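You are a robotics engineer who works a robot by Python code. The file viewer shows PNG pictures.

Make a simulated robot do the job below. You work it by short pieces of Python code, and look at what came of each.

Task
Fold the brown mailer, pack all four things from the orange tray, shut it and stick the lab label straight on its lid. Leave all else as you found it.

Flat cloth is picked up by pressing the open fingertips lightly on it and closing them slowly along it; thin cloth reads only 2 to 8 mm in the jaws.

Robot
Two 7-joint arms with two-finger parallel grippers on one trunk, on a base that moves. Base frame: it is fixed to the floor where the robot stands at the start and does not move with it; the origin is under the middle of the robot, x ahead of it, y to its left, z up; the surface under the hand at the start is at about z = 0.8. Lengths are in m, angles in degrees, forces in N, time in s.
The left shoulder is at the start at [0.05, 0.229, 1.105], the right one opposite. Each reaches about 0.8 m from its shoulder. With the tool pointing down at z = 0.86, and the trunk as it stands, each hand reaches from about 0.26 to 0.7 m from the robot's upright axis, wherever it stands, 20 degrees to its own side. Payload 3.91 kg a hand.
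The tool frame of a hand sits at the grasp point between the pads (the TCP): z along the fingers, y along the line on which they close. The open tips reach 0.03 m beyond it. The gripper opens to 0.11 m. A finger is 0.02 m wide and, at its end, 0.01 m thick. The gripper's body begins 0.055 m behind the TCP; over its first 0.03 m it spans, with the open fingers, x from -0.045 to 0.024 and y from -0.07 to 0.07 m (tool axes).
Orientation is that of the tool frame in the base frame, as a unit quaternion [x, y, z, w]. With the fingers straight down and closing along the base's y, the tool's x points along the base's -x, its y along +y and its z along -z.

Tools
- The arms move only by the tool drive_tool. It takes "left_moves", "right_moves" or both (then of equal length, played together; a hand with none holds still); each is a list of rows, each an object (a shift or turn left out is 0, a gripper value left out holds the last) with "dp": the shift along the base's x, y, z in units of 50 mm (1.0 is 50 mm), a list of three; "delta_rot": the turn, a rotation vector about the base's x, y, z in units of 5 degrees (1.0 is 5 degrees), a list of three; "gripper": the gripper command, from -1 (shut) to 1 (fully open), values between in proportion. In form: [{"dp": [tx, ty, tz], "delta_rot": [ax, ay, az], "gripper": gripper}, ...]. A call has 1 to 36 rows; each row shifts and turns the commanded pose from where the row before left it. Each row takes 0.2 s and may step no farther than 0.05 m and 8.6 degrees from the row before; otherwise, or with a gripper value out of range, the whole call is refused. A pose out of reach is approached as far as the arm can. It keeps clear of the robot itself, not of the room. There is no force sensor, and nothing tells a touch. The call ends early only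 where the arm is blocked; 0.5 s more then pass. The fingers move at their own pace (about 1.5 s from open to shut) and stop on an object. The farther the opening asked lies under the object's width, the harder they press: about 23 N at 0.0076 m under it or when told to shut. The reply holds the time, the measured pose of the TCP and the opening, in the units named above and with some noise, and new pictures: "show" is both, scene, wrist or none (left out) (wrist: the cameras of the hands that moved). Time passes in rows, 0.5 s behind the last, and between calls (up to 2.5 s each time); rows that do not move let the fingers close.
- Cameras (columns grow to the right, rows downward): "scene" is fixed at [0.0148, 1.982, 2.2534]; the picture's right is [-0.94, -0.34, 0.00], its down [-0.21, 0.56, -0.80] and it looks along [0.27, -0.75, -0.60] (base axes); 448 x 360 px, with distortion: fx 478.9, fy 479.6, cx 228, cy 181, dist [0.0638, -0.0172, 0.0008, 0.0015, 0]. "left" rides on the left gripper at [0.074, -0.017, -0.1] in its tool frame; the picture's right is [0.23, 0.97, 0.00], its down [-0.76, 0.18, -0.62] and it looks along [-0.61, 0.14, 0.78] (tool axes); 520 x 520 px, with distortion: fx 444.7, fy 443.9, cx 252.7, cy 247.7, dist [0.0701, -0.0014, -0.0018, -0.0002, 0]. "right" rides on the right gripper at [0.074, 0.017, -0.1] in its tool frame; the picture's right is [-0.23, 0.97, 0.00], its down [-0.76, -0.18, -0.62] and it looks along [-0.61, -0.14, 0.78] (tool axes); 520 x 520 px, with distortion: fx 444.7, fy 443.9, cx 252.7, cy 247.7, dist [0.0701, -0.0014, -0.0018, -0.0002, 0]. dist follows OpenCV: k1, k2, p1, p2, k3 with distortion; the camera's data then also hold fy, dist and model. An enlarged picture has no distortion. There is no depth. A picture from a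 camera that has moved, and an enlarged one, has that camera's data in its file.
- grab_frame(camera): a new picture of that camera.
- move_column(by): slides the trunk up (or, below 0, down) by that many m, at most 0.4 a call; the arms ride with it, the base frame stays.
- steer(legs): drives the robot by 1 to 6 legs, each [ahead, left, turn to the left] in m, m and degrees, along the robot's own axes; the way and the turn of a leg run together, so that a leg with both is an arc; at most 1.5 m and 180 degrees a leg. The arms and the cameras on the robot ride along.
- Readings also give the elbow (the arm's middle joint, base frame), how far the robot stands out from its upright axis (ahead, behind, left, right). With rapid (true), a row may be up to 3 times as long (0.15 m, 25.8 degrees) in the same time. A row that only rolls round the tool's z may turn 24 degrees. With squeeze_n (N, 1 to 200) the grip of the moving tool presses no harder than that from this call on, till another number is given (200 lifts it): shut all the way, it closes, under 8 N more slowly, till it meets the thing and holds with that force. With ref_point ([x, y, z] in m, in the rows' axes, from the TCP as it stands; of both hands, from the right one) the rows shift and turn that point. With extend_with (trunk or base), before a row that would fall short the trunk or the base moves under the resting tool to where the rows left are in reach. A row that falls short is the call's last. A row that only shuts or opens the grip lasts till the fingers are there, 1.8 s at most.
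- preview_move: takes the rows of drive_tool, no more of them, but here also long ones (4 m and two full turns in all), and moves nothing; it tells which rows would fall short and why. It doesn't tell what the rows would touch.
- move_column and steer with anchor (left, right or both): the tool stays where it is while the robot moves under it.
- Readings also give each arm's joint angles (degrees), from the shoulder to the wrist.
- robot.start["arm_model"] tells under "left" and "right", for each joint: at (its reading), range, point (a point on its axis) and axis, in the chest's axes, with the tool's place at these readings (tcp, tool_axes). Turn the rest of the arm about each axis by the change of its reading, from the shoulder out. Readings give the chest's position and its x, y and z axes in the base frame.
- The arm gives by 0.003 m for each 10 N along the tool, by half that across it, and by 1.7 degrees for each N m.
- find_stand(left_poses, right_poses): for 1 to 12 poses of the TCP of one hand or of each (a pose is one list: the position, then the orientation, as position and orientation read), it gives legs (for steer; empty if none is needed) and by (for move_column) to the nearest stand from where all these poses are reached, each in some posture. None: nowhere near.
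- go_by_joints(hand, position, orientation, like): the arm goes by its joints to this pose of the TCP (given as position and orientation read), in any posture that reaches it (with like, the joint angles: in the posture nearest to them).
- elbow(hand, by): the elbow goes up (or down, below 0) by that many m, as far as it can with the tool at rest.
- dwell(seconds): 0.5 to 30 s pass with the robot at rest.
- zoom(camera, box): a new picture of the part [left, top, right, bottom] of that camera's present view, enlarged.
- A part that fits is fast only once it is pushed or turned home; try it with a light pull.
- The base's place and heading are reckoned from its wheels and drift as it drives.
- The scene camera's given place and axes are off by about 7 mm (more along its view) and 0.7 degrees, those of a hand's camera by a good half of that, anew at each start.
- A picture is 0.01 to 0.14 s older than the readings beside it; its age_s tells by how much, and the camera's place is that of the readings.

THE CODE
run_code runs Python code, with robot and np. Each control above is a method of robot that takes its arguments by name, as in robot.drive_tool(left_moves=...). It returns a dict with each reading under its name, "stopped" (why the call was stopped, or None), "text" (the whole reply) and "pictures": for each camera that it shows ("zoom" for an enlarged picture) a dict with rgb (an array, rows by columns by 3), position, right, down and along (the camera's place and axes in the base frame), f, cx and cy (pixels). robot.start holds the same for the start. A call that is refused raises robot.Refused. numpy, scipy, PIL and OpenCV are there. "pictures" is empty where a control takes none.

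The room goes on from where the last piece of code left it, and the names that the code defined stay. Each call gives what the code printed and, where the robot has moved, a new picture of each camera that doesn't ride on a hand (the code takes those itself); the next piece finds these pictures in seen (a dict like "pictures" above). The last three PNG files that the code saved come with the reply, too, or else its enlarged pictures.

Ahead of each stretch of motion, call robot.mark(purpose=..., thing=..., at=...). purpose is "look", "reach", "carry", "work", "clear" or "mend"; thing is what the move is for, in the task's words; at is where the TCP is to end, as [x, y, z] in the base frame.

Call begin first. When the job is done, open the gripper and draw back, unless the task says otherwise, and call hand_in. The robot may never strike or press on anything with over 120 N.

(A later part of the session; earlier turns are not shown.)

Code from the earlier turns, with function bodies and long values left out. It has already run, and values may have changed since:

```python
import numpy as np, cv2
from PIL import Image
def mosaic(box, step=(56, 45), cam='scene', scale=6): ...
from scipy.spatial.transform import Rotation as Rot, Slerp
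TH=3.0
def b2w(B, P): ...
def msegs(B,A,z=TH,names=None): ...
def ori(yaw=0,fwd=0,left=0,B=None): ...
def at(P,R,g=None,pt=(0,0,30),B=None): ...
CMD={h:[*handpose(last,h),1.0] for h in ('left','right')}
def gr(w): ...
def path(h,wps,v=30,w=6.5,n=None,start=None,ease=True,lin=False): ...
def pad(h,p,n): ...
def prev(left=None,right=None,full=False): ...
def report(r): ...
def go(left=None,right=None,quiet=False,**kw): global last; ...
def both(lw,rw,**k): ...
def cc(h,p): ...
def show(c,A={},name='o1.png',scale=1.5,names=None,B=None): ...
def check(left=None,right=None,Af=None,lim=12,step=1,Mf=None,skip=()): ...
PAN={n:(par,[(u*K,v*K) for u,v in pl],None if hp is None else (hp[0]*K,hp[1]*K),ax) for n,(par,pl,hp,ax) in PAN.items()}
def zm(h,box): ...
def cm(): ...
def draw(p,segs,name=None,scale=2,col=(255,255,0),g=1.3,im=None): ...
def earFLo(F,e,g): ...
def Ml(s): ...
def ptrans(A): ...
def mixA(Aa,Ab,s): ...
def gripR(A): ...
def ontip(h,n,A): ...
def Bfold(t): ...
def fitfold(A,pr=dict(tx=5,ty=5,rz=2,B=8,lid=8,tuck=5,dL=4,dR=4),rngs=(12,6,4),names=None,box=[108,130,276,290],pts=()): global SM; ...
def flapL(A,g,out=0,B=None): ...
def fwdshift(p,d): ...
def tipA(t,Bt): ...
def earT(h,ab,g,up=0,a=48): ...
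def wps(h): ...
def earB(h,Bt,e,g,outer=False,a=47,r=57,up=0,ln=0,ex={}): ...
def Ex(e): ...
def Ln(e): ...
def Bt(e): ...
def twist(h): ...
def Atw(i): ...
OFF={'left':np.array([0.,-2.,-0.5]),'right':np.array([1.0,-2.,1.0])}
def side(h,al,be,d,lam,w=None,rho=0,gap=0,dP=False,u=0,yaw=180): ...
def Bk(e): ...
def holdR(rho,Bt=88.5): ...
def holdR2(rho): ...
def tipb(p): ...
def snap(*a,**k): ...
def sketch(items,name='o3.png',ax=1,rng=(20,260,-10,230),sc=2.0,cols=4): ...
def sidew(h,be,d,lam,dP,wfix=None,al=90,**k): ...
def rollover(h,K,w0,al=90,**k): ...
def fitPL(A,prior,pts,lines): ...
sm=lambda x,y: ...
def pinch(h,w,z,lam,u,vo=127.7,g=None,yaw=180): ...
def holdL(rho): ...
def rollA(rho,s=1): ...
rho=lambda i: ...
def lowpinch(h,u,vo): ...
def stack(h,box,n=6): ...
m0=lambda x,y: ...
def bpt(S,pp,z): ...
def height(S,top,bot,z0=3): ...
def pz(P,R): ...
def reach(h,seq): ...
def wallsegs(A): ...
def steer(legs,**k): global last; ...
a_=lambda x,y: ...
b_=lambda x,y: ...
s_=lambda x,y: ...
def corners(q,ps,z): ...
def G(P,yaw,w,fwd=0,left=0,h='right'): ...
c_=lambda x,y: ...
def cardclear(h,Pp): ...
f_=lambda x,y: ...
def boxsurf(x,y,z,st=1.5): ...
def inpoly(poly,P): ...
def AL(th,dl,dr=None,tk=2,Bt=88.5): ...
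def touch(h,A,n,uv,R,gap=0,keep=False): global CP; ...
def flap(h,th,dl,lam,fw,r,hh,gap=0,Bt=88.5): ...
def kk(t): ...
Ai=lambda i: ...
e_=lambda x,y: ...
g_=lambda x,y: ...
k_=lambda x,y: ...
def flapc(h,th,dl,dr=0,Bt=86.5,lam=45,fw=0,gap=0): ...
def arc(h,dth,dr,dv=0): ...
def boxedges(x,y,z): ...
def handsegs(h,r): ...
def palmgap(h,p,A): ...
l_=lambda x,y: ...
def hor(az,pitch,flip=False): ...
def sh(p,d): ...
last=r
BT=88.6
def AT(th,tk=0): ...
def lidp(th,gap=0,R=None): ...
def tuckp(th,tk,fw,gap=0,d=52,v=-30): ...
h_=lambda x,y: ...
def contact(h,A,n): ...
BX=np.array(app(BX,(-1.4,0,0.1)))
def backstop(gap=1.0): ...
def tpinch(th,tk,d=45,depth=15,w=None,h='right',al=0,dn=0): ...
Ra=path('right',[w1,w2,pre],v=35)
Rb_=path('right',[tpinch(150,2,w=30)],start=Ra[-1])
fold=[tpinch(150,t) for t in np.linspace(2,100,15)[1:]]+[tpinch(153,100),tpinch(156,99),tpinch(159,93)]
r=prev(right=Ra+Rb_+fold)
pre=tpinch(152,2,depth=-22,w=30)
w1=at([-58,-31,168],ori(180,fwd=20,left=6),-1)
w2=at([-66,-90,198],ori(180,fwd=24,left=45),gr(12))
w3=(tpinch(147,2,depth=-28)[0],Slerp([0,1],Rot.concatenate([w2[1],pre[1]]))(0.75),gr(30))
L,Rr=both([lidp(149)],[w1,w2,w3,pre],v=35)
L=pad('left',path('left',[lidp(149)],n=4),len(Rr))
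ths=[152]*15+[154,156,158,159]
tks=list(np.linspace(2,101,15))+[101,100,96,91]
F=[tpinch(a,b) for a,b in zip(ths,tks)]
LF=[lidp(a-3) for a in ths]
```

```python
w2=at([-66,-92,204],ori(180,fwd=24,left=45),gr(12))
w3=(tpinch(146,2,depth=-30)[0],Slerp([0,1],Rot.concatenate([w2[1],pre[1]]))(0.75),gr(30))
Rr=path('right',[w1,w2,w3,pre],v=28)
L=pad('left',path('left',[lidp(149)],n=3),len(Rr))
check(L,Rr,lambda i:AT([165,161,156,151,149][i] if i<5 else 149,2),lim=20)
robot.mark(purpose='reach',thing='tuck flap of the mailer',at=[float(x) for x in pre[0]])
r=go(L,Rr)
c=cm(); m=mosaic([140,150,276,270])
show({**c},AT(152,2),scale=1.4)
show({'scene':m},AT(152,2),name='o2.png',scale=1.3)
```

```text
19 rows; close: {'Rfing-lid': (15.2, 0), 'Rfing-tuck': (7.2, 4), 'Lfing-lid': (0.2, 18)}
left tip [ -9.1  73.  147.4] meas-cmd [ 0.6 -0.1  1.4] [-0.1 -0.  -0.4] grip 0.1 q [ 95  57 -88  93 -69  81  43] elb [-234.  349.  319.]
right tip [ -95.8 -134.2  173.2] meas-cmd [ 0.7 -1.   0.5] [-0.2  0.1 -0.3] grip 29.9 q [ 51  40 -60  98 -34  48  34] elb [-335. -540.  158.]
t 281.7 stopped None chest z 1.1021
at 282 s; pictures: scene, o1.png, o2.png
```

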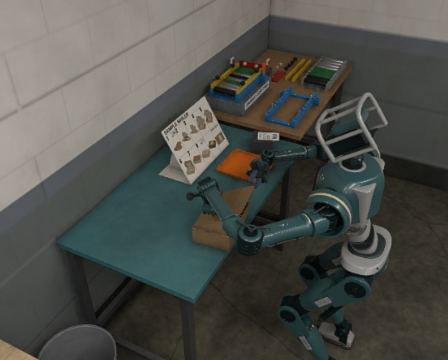

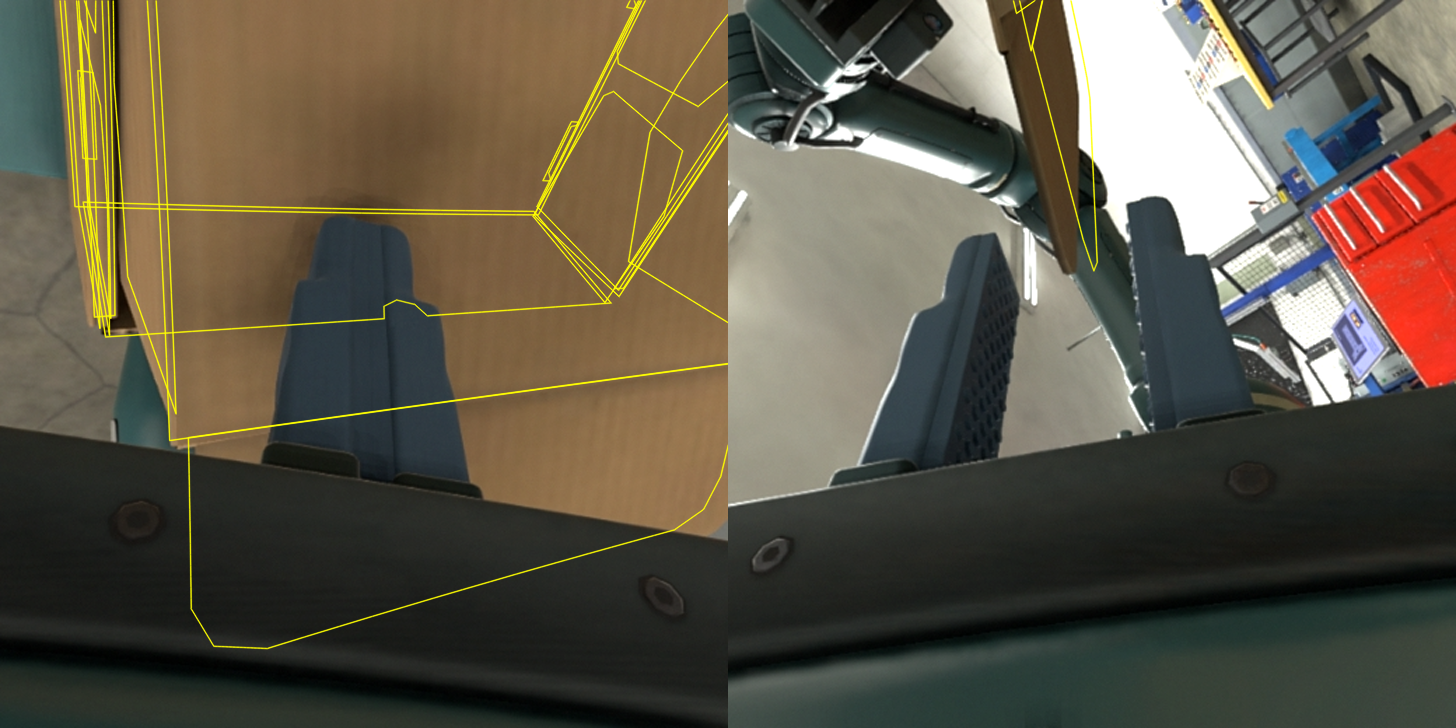

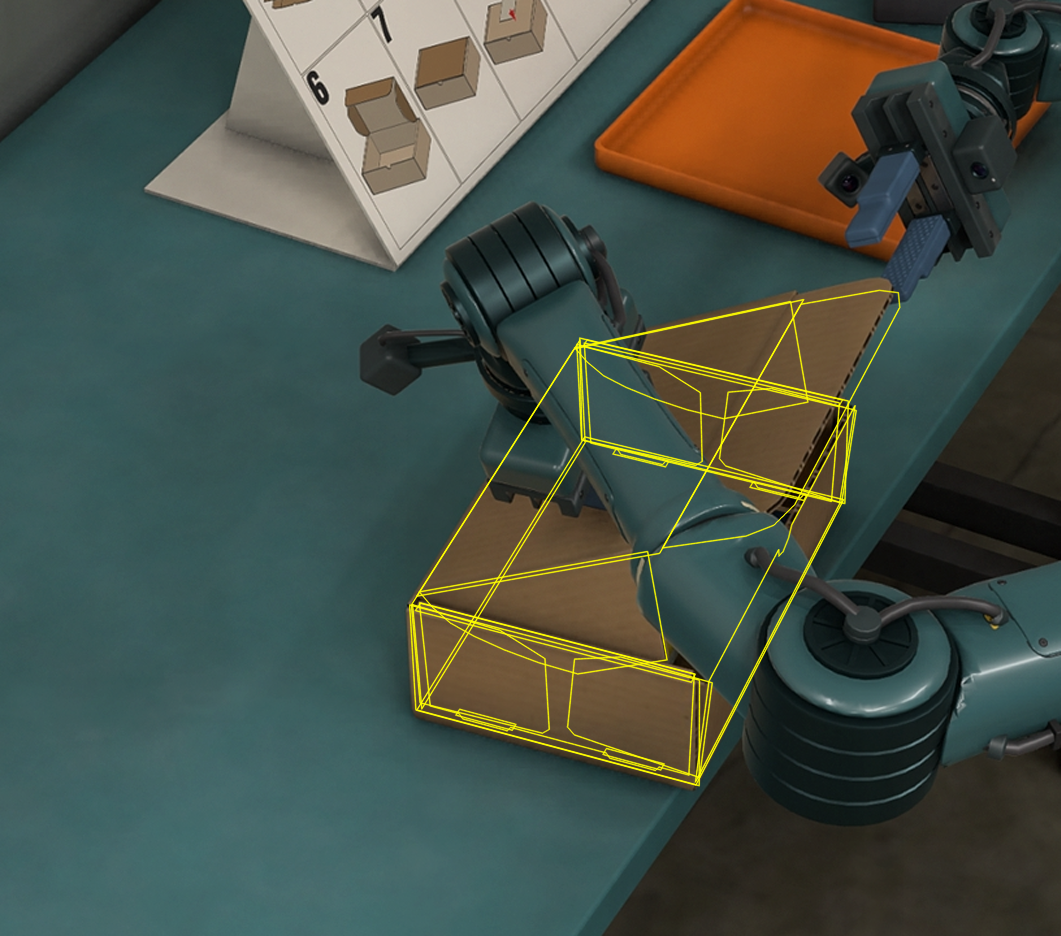

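```python
zr=zm('right',[130,0,330,220]); zl=zm('left',[30,200,190,340])
A=AT(151,0)
a=draw(cc('right',zr),msegs(BX,A,names=['lid','tuck','dR']),scale=1.6); b=draw(cc('left',zl),msegs(BX,A,names=['lid','tuck','dL','F','SL']),scale=1.6)
print(a.shape,b.shape,zr['rgb'].shape,zl['rgb'].shape)
Image.fromarray(a).save('o1.png'); Image.fromarray(b).save('o2.png')
zs=mosaic([224,176,268,220],step=(44,44))
Image.fromarray(draw(cc('scene',zs),msegs(BX,A,names=['lid','tuck','dR','F','SR']),scale=3)).save('o3.png')
```

```text
(832, 832, 3) (832, 832, 3) (520, 520, 3) (520, 520, 3)
at 282 s; pictures: o1.png, o2.png, o3.png
```

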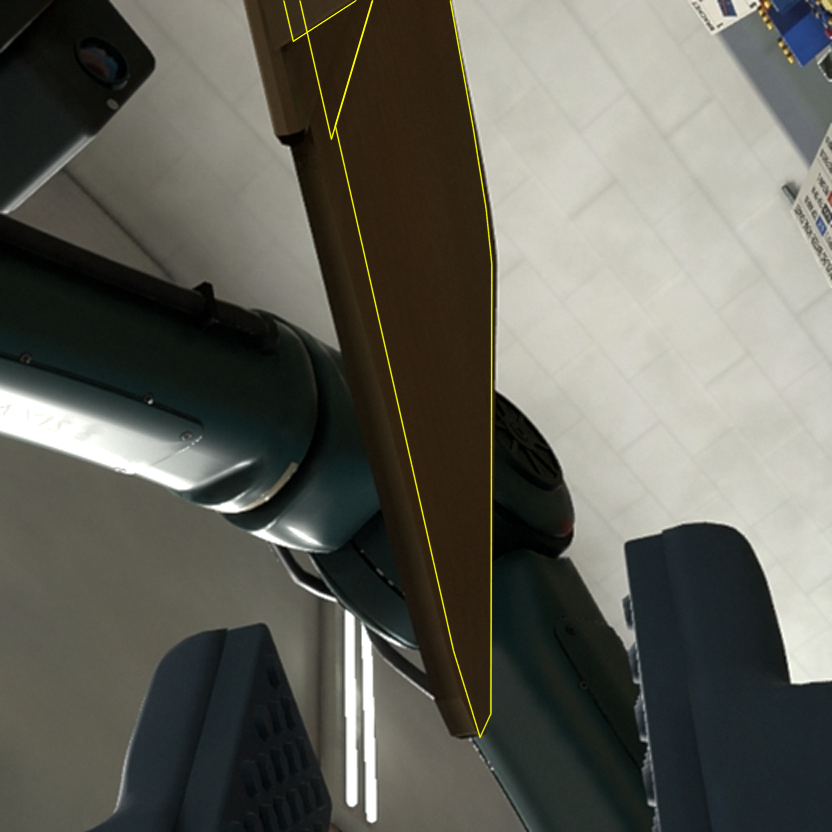

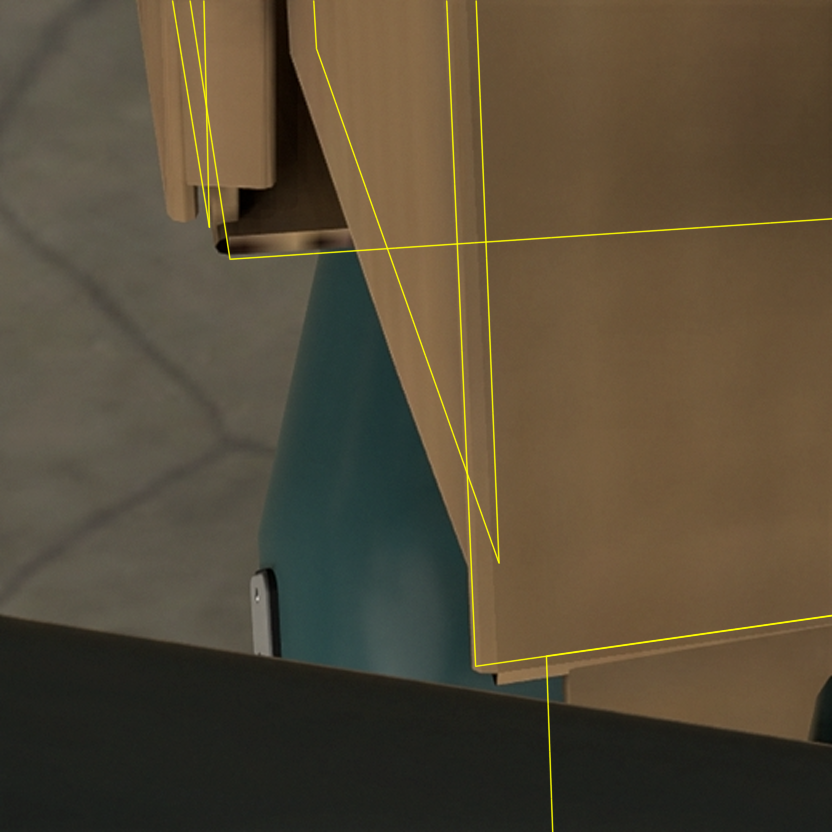

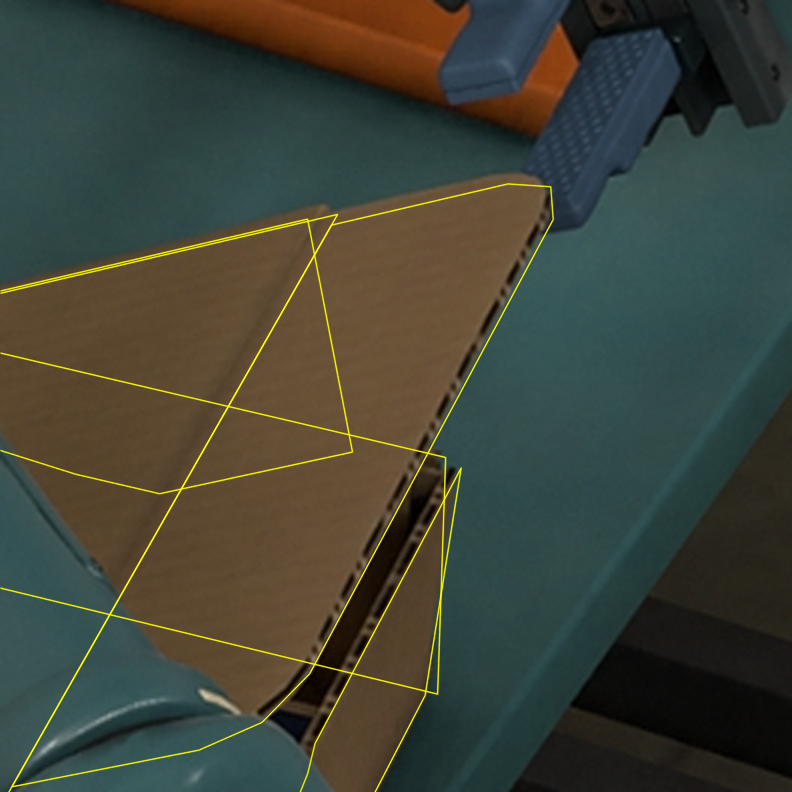

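```python
D,DP=43,13.5
g0=tpinch(150.8,1,d=D,depth=DP,w=22)
Ra=path('right',[tpinch(150.8,1,d=D,depth=-4,w=26),g0],v=18)
gs=(g0[0],g0[1],-1)
tks=np.concatenate([[4],np.linspace(10,96,13),[100]]); ths=np.interp(tks,[0,30,100],[151,152,152])
F=[tpinch(a,b,d=D,depth=DP) for a,b in zip(ths,tks)]
print(len(Ra)); prev(right=Ra+[gs]+F)
robot.mark(purpose='reach',thing='tuck flap of the mailer',at=[float(x) for x in g0[0]])
r=go(right=Ra+[gs])
print(r['right_grip_width'])
if not r['stopped']:
    robot.mark(purpose='work',thing='fold the tuck flap of the mailer',at=[float(x) for x in F[-1][0]])
    r=go(right=F)
c=cm(); m=mosaic([140,150,276,270])
show({**c},AT(152,100),scale=1.4)
show({'scene':m},AT(152,100),name='o2.png',scale=1.3)
```

```text
4
20 rows: every row is in reach
left tip [ -9.2  73.  147.5] meas-cmd [ 0.5 -0.1  1.5] [-0.1 -0.  -0.4] grip 0.1 q [ 95  57 -88  93 -69  81  43] elb [-234.  349.  319.]
right tip [-92.8 -97.4 175.8] meas-cmd [-0.4  0.3 -0.6] [-0.1  0.1 -0.3] grip 2.0 q [ 53  36 -63  98 -36  44  38] elb [-313. -522.  153.]
t 283.6 stopped None chest z 1.1021
0.002
left tip [ -9.   72.9 147.3] meas-cmd [ 0.7 -0.2  1.3] [-0.1 -0.  -0.4] grip 0.1 q [ 95  57 -88  93 -69  81  43] elb [-234.  349.  319.]
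right tip [-69.6 -98.9 112.8] meas-cmd [-0.  -1.2  0.4] [0.4 0.5 0.2] grip 2.0 q [ 37  23 -44  86 -54  60 -61] elb [-331. -459.   76.]
t 287.1 stopped None chest z 1.1021
at 287 s; pictures: scene, o1.png, o2.png
```

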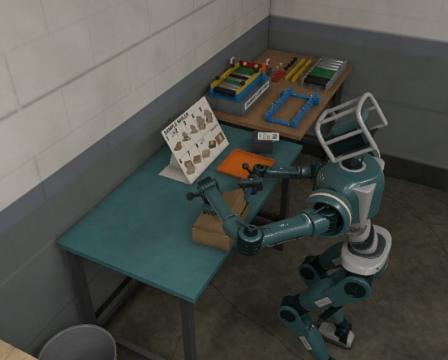

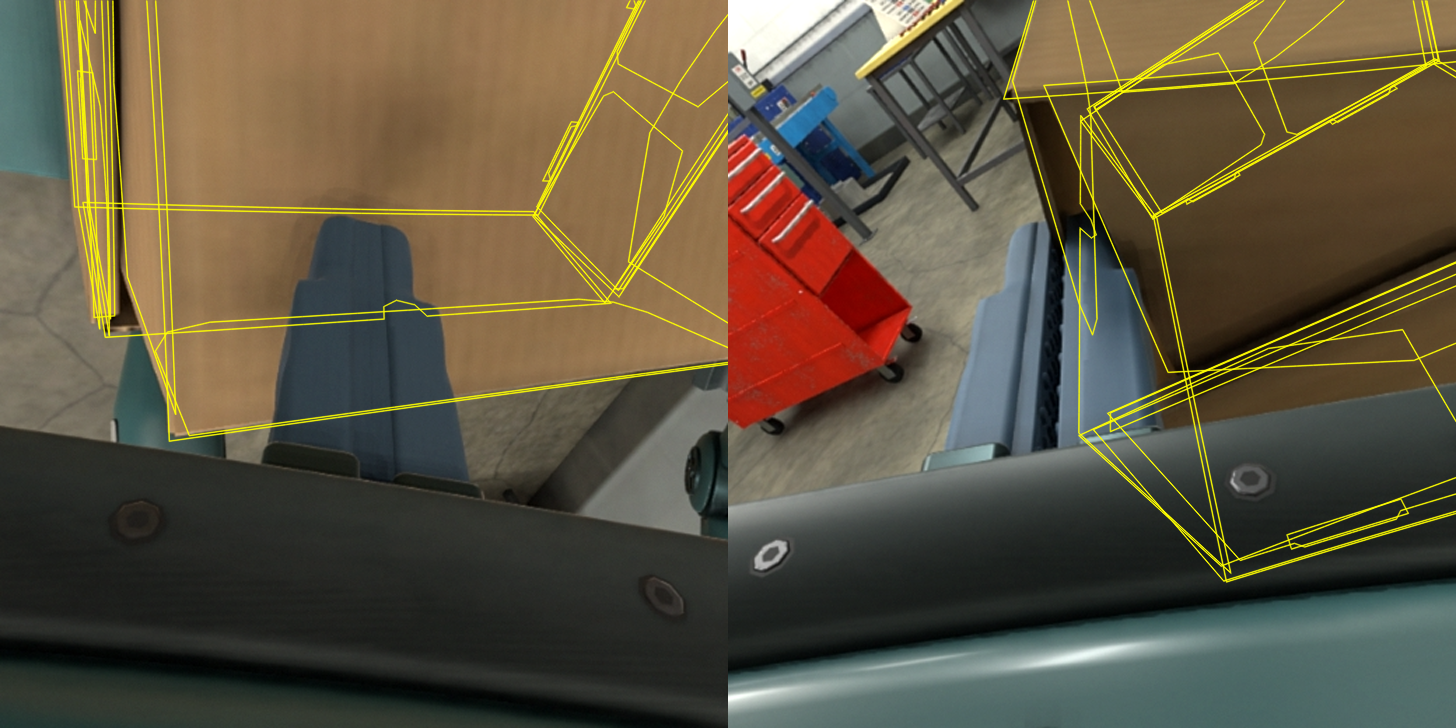

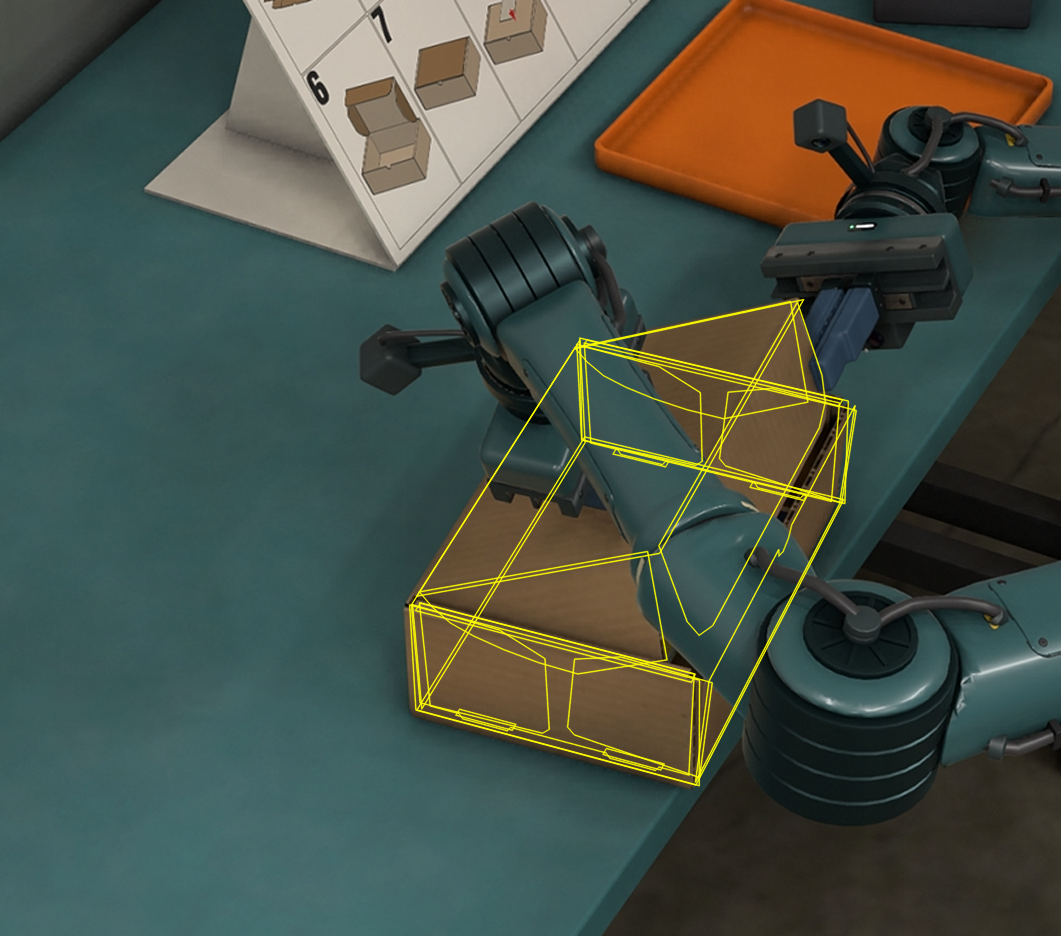

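```python
A=AT(152,100)
zs=mosaic([228,180,268,230],step=(40,50))
a=draw(cc('scene',zs),[],scale=3); b=draw(cc('scene',zs),msegs(BX,A,names=['lid','tuck','F','SR']),scale=3)
Image.fromarray(np.hstack([a,b])).save('o1.png')
zr=zm('right',[170,40,370,330]); zl=zm('left',[30,200,190,340])
Image.fromarray(np.hstack([draw(cc('right',zr),[],scale=1.5),draw(cc('left',zl),msegs(BX,A,names=['lid','tuck','dL','F','SL']),scale=1.5)])).save('o2.png')
```

```text
at 287 s; pictures: o1.png, o2.png
```

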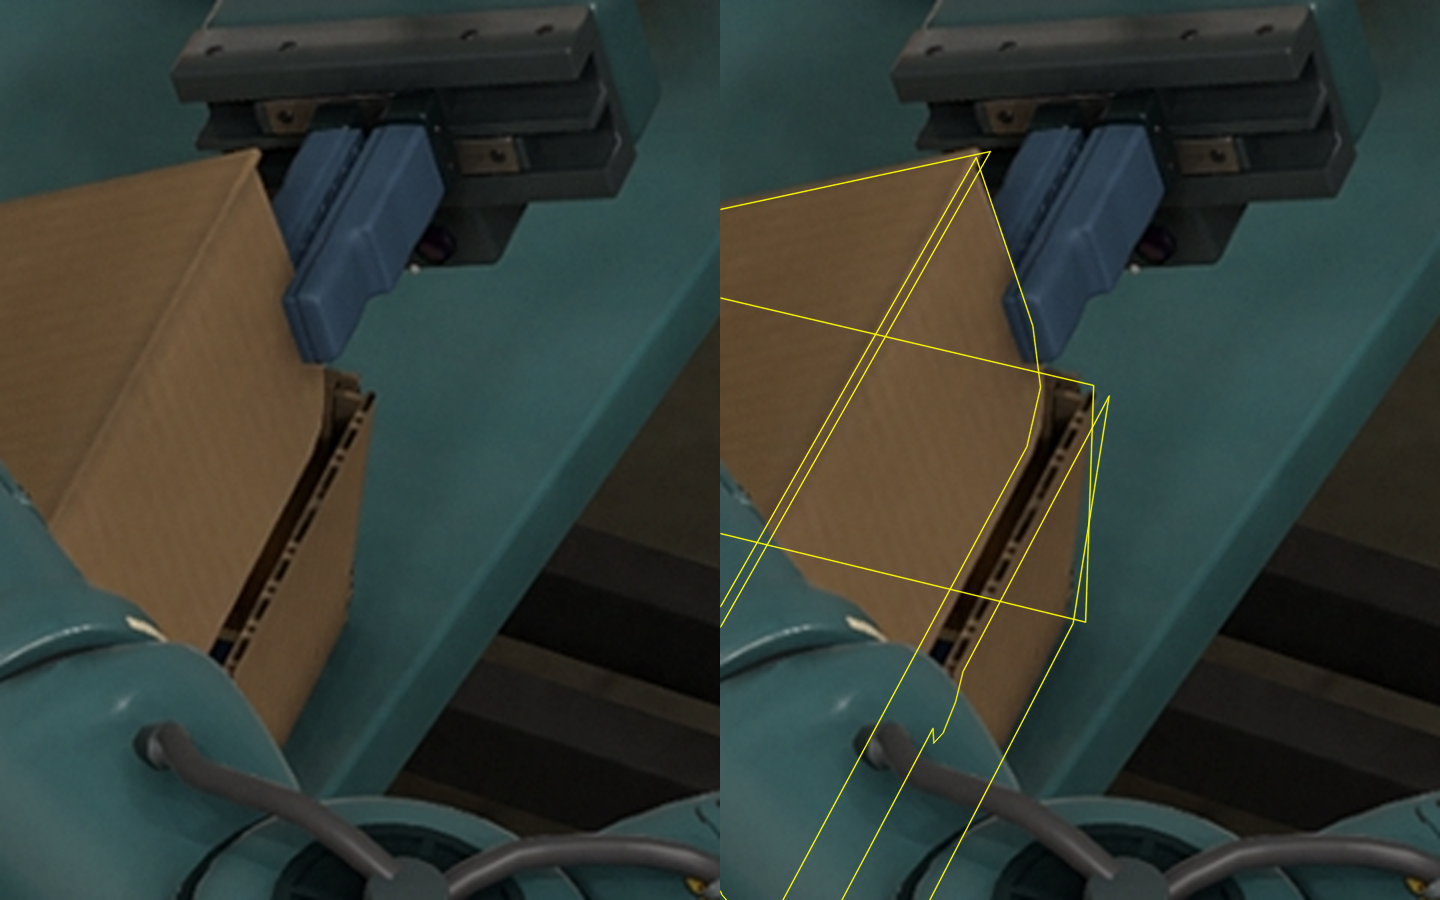

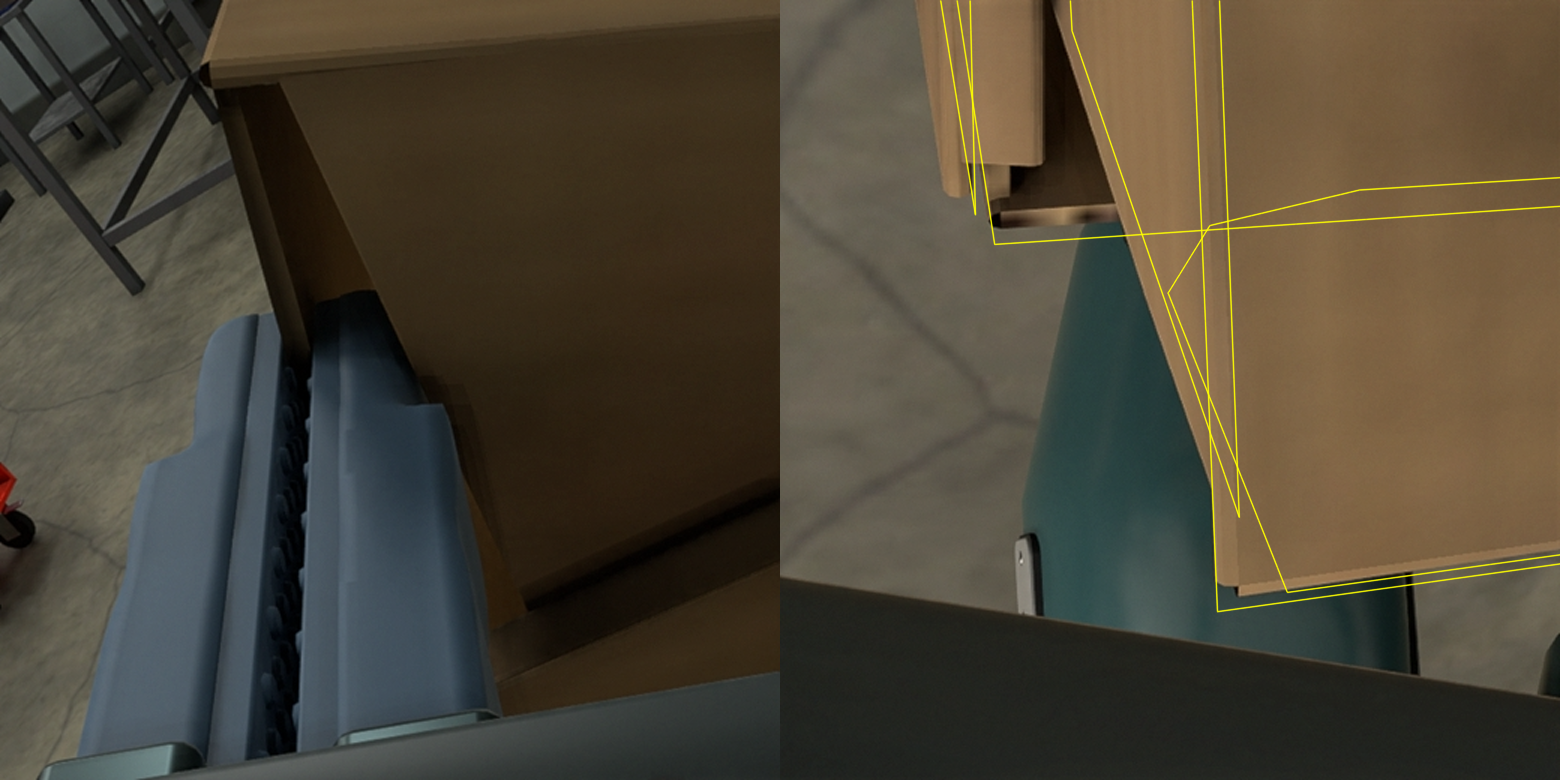

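```python
seq=[(152.4,101.5),(153.2,103),(154.4,103.3),(155.7,102.8),(156.6,102),(157,101.5)]
F=[tpinch(a,b,d=D,depth=DP) for a,b in seq]
LF=[lidp(a) for a in np.linspace(149.6,155,6)]
check(LF,F,lambda i:AT(seq[i][0],seq[i][1]-3),lim=12,skip=('tuck',))
robot.mark(purpose='work',thing='tuck the flap in behind the front wall of the mailer',at=[float(x) for x in F[-1][0]])
r=go(LF,F)
A=AT(157,97)
zs=mosaic([228,180,268,230],step=(40,50))
a=draw(cc('scene',zs),[],scale=3); b=draw(cc('scene',zs),msegs(BX,A,names=['lid','tuck','F','SR']),scale=3)
Image.fromarray(np.hstack([a,b])).save('o1.png')
zr=zm('right',[170,40,370,330]); zl=zm('left',[30,180,190,340])
Image.fromarray(np.hstack([draw(cc('right',zr),[],scale=1.5),draw(cc('left',zl),msegs(BX,A,names=['lid','tuck','dL','F','SL']),scale=1.5)])).save('o2.png')
```

```text
6 rows; close: {'Lfing-lid': (3.2, 5), 'Rfing-dR': (-1.1, 2), 'Rfing-eFR': (5.2, 5), 'Rfing-SR': (3.6, 5), 'Rfing-TR': (3.3, 5), 'Rfing-IR': (3.3, 5), 'Rfing-F': (10.2, 5)}
left tip [-14.4  73.5 135.6] meas-cmd [1.4 0.4 0.9] [-0.1 -0.  -0.4] grip 0.1 q [ 93  58 -88  95 -70  80  43] elb [-237.  355.  314.]
right tip [-71.  -96.4  98. ] meas-cmd [-0.1  1.3 -0.6] [0.4 0.2 0.1] grip 2.2 q [ 35  22 -43  84 -56  61 -69] elb [-337. -451.   69.]
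t 288.9 stopped None chest z 1.1021
at 289 s; pictures: scene, o1.png, o2.png
```

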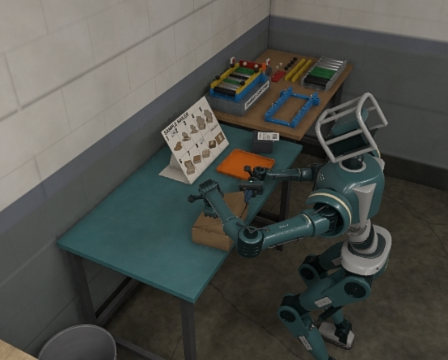

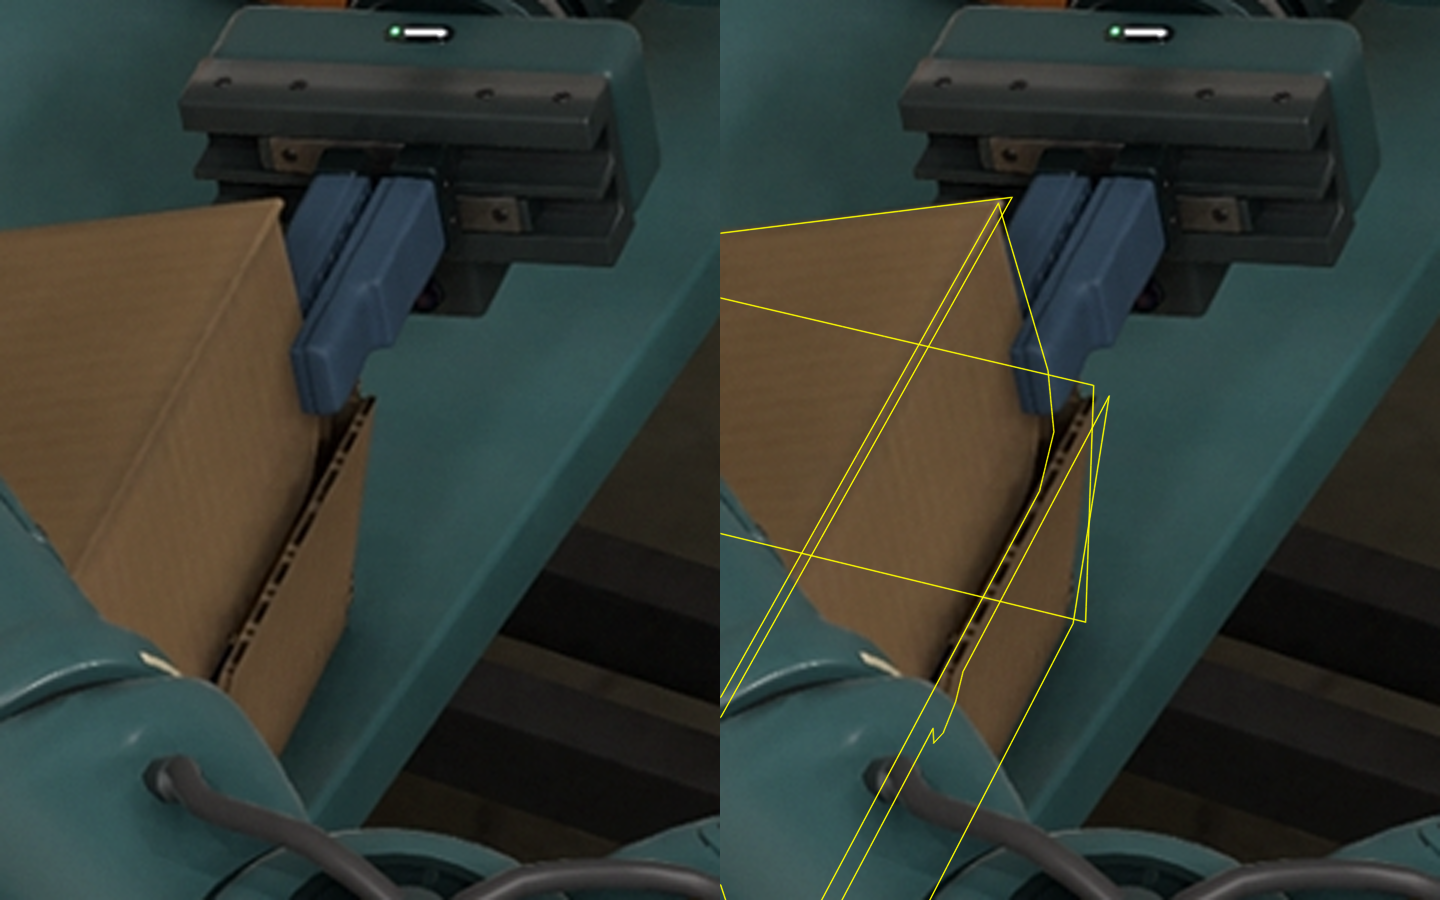

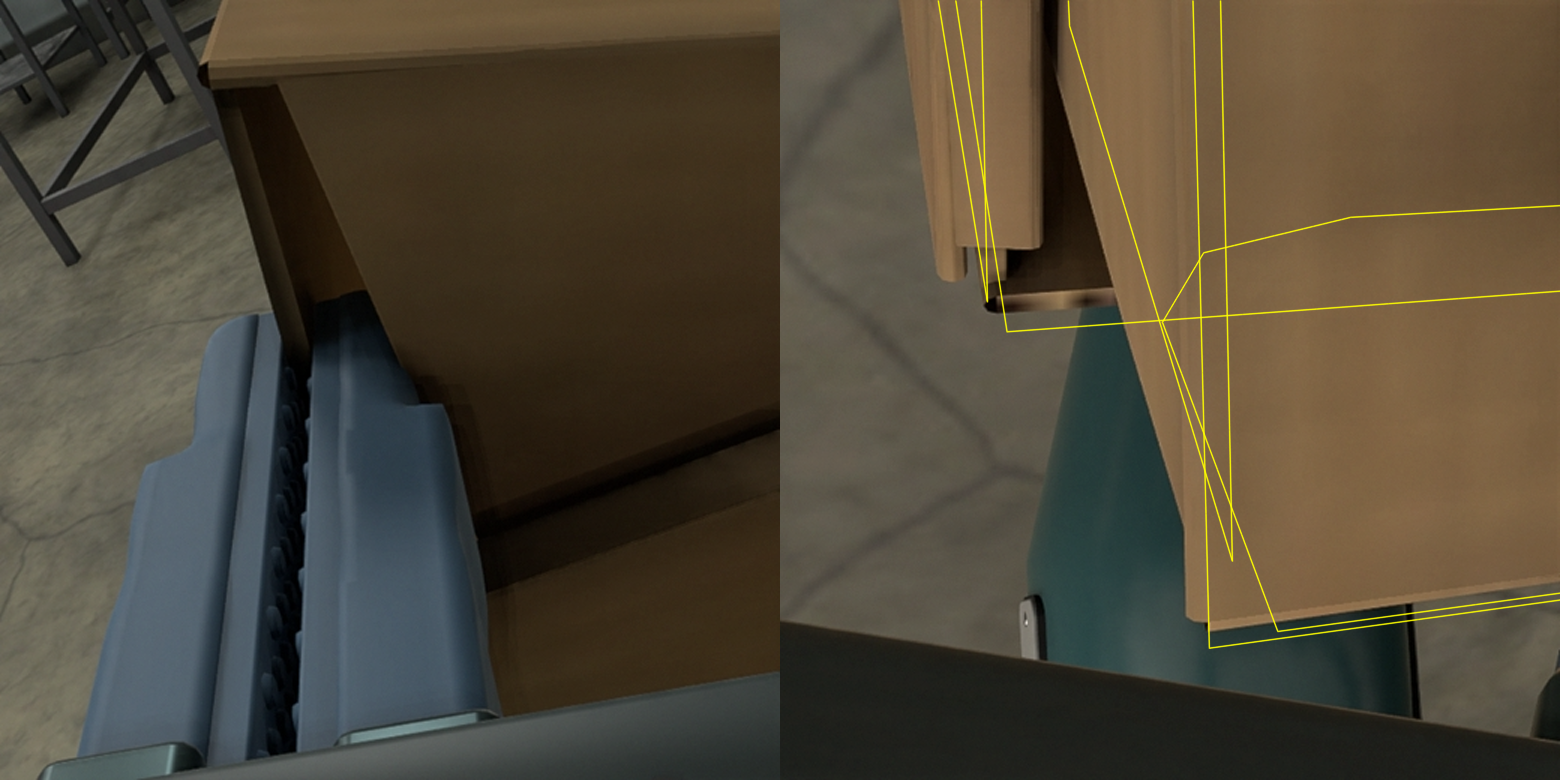

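```python
BXp=BX.copy()
o=b2w(BX,[2.5,1.2,0]); BX=np.array([o[0],o[1],BX[2],BX[3]+0.2]); print(BX)
OFF['right']=np.array([0,-0.5,0.5])
print(tipb(CMD['right']))
D2=41.1; vnow=tipb(CMD['right'])[1]; DP2=110.4+vnow+0.5
a1=tpinch(158.2,98,d=D2,depth=DP2); a2=tpinch(158.2,93.5,d=D2,depth=DP2)
a3=(a2[0],a2[1],gr(10))
out=[tpinch(158.2,93.5,d=D2-0.5,depth=dd,w=10) for dd in (8,-4,-22,-35)]
Rr=[a1,a2,a3,a3,a3]+out
L=[lidp(157),lidp(158.3)]+[lidp(158.3)]*4+[lidp(159),lidp(160.5),lidp(162)]
for p,q in zip(L,Rr): print(tipb(p).round(1),tipb(q).round(1))
check(L,Rr,AT(158.2,93.5),lim=10,skip=('lid',))
```

```text
[ 0.5714  0.4757  0.8007 -1.0168]
[-73.6703 -98.6434  98.3808]
[-17.5  73.  130.9] [-74.3 -98.6 100. ]
[-18.6  73.  128.3] [-77.4 -98.6 100.9]
[-18.6  73.  128.3] [-77.4 -98.6 100.9]
[-18.6  73.  128.3] [-77.4 -98.6 100.9]
[-18.6  73.  128.3] [-77.4 -98.6 100.9]
[-18.6  73.  128.3] [ -77.3 -102.9  101.4]
[-19.2  73.  127. ] [ -77.3 -114.9  101.4]
[-21.   73.  124.2] [ -77.3 -132.9  101.4]
[-22.1  73.  121.2] [ -77.3 -145.9  101.4]
9 rows; close: {'Rfing-tuck': (-0.8, 1), 'Rfing-eFR': (5.1, 4), 'Rfing-dR': (0.3, 6), 'Rfing-SR': (3.1, 4), 'Rfing-TR': (2.9, 2), 'Rfing-IR': (3.0, 2)}
at 289 s; pictures: none, as the robot has not moved
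```

```python
a3=(a2[0],a2[1],gr(8))
out=[tpinch(158.2,93.3,d=D2-0.5,depth=dd,w=8) for dd in (6,-6,-24,-38)]
robot.mark(purpose='work',thing='lid of the mailer',at=[float(x) for x in lidp(158.3)[0]])
r=go([lidp(157),lidp(158.3),lidp(158.3),lidp(158.3),lidp(158.3)],[a1,a2,a3,a3,a3])
if not r['stopped'] and r['right_grip_width']>0.006:
    robot.mark(purpose='clear',thing='tuck flap of the mailer',at=[float(x) for x in out[-1][0]])
    r=go([lidp(158.3),lidp(159),lidp(161.5),lidp(164)],out)
A=AT(164,88)
c=cm(); m=mosaic([140,150,276,270])
show({**c},A,scale=1.4)
zs=mosaic([228,180,268,230],step=(40,50))
a=draw(cc('scene',zs),[],scale=3); b=draw(cc('scene',zs),msegs(BX,A,names=['lid','tuck','F','SR']),scale=3)
Image.fromarray(np.hstack([a,b])).save('o2.png')
```

```text
left tip [-17.6  71.2 129.3] meas-cmd [ 1.1 -1.7  0.9] [-0.2 -0.2 -0.4] grip 0.1 q [ 93  58 -88  96 -70  79  43] elb [-237.  352.  311.]
right tip [ -77.7 -100.1  101. ] meas-cmd [-0.4 -1.4 -0.2] [ 0.4 -0.1 -0.2] grip 8.1 q [ 36  23 -44  85 -55  60 -63] elb [-344. -459.   76.]
t 290.2 stopped None chest z 1.1021
left tip [-23.4  71.1 119.5] meas-cmd [-0.1 -1.8  2.3] [-0.3 -0.3 -0.4] grip 0.1 q [ 92  59 -89  97 -71  77  44] elb [-240.  356.  307.]
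right tip [ -77.3 -150.7  101.7] meas-cmd [ 0.  -1.8  0.1] [ 0.3  0.3 -0.2] grip 8.1 q [ 35  28 -40  85 -51  65 -64] elb [-353. -483.   82.]
t 291.5 stopped None chest z 1.1021
at 291 s; pictures: scene, o1.png, o2.png
```

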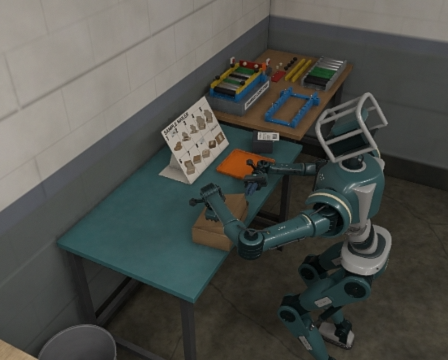

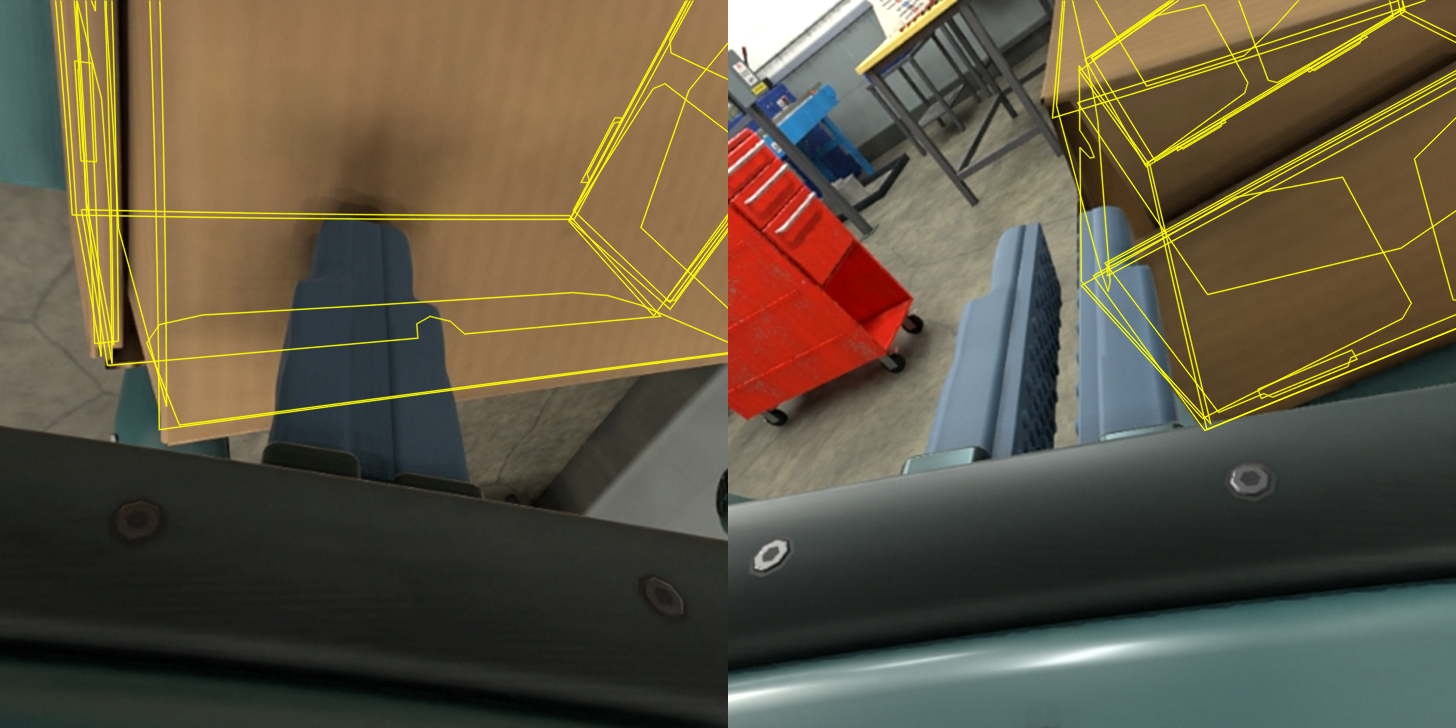

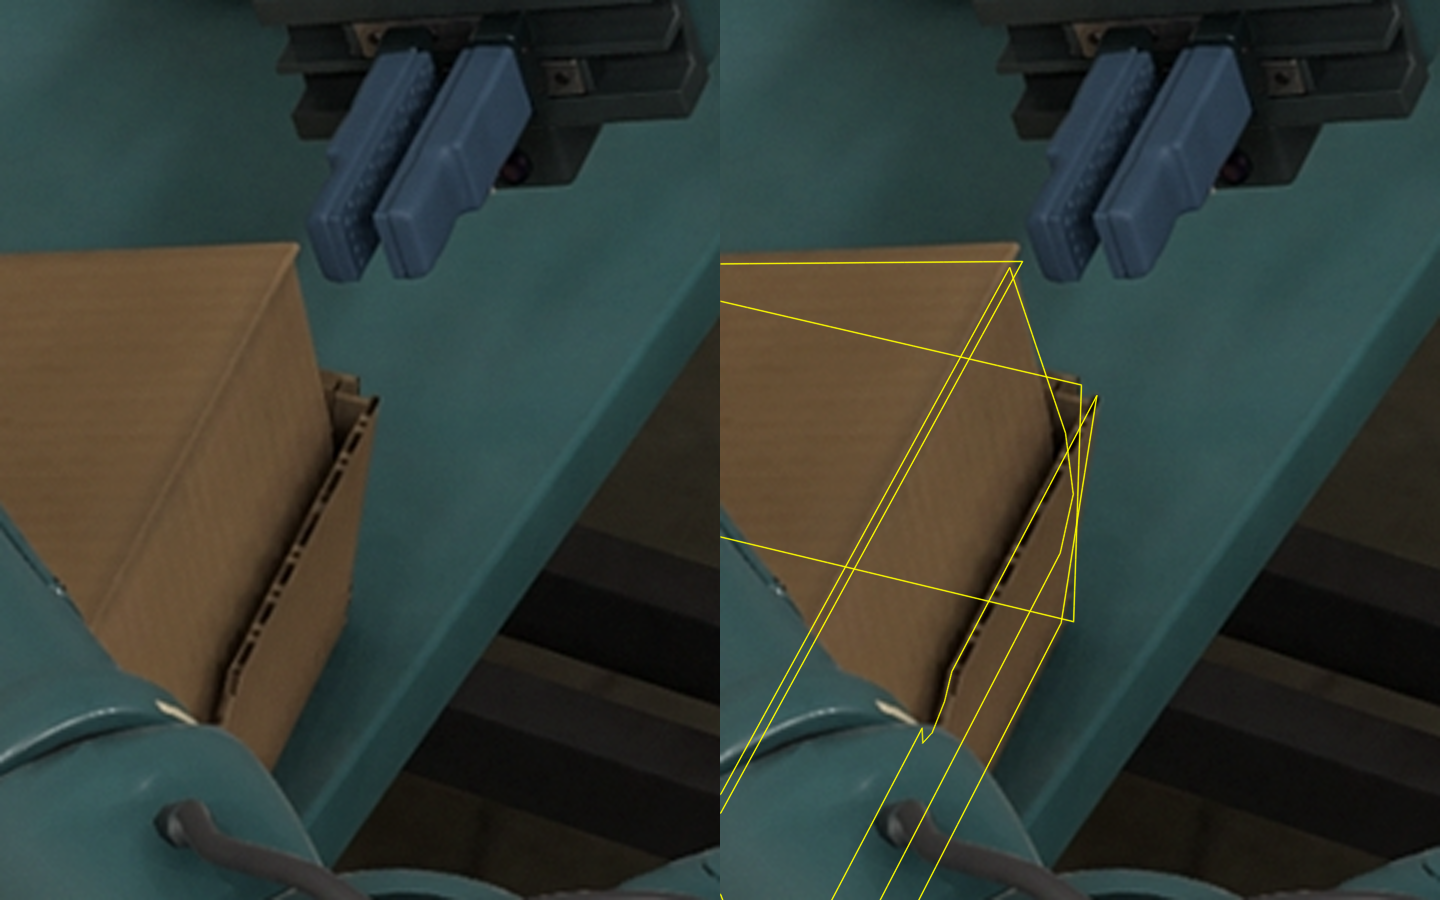

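```python
L=[lidp(t) for t in (165.5,168,171,174,176.5,178.5,180)]
check(L,None,lambda i:AT([165.5,168,171,174,176.5,178.5,180][i],88),lim=15)
robot.mark(purpose='work',thing='shut the lid of the mailer',at=[float(x) for x in L[-1][0]])
r=go(L)
A=AT(179,89)
c=cm(); m=mosaic([140,150,276,270])
show({**c},A,scale=1.4)
show({'scene':m},None,name='o2.png',scale=1.4)
```

```text
7 rows; close: {'Lfing-lid': (-0.3, 6)}
left tip [-40.9  71.7  85.7] meas-cmd [-0.2 -1.3  1.8] [-0.1 -0.4 -0.4] grip 0.1 q [ 88  62 -91 102 -74  72  44] elb [-253.  368.  300.]
right tip [ -77.8 -148.4  102.7] meas-cmd [-0.4  0.5  1.1] [ 0.3  0.3 -0.2] grip 8.1 q [ 34  28 -41  85 -51  65 -64] elb [-356. -483.   82.]
t 293.2 stopped None chest z 1.1062
at 293 s; pictures: scene, o1.png, o2.png
```

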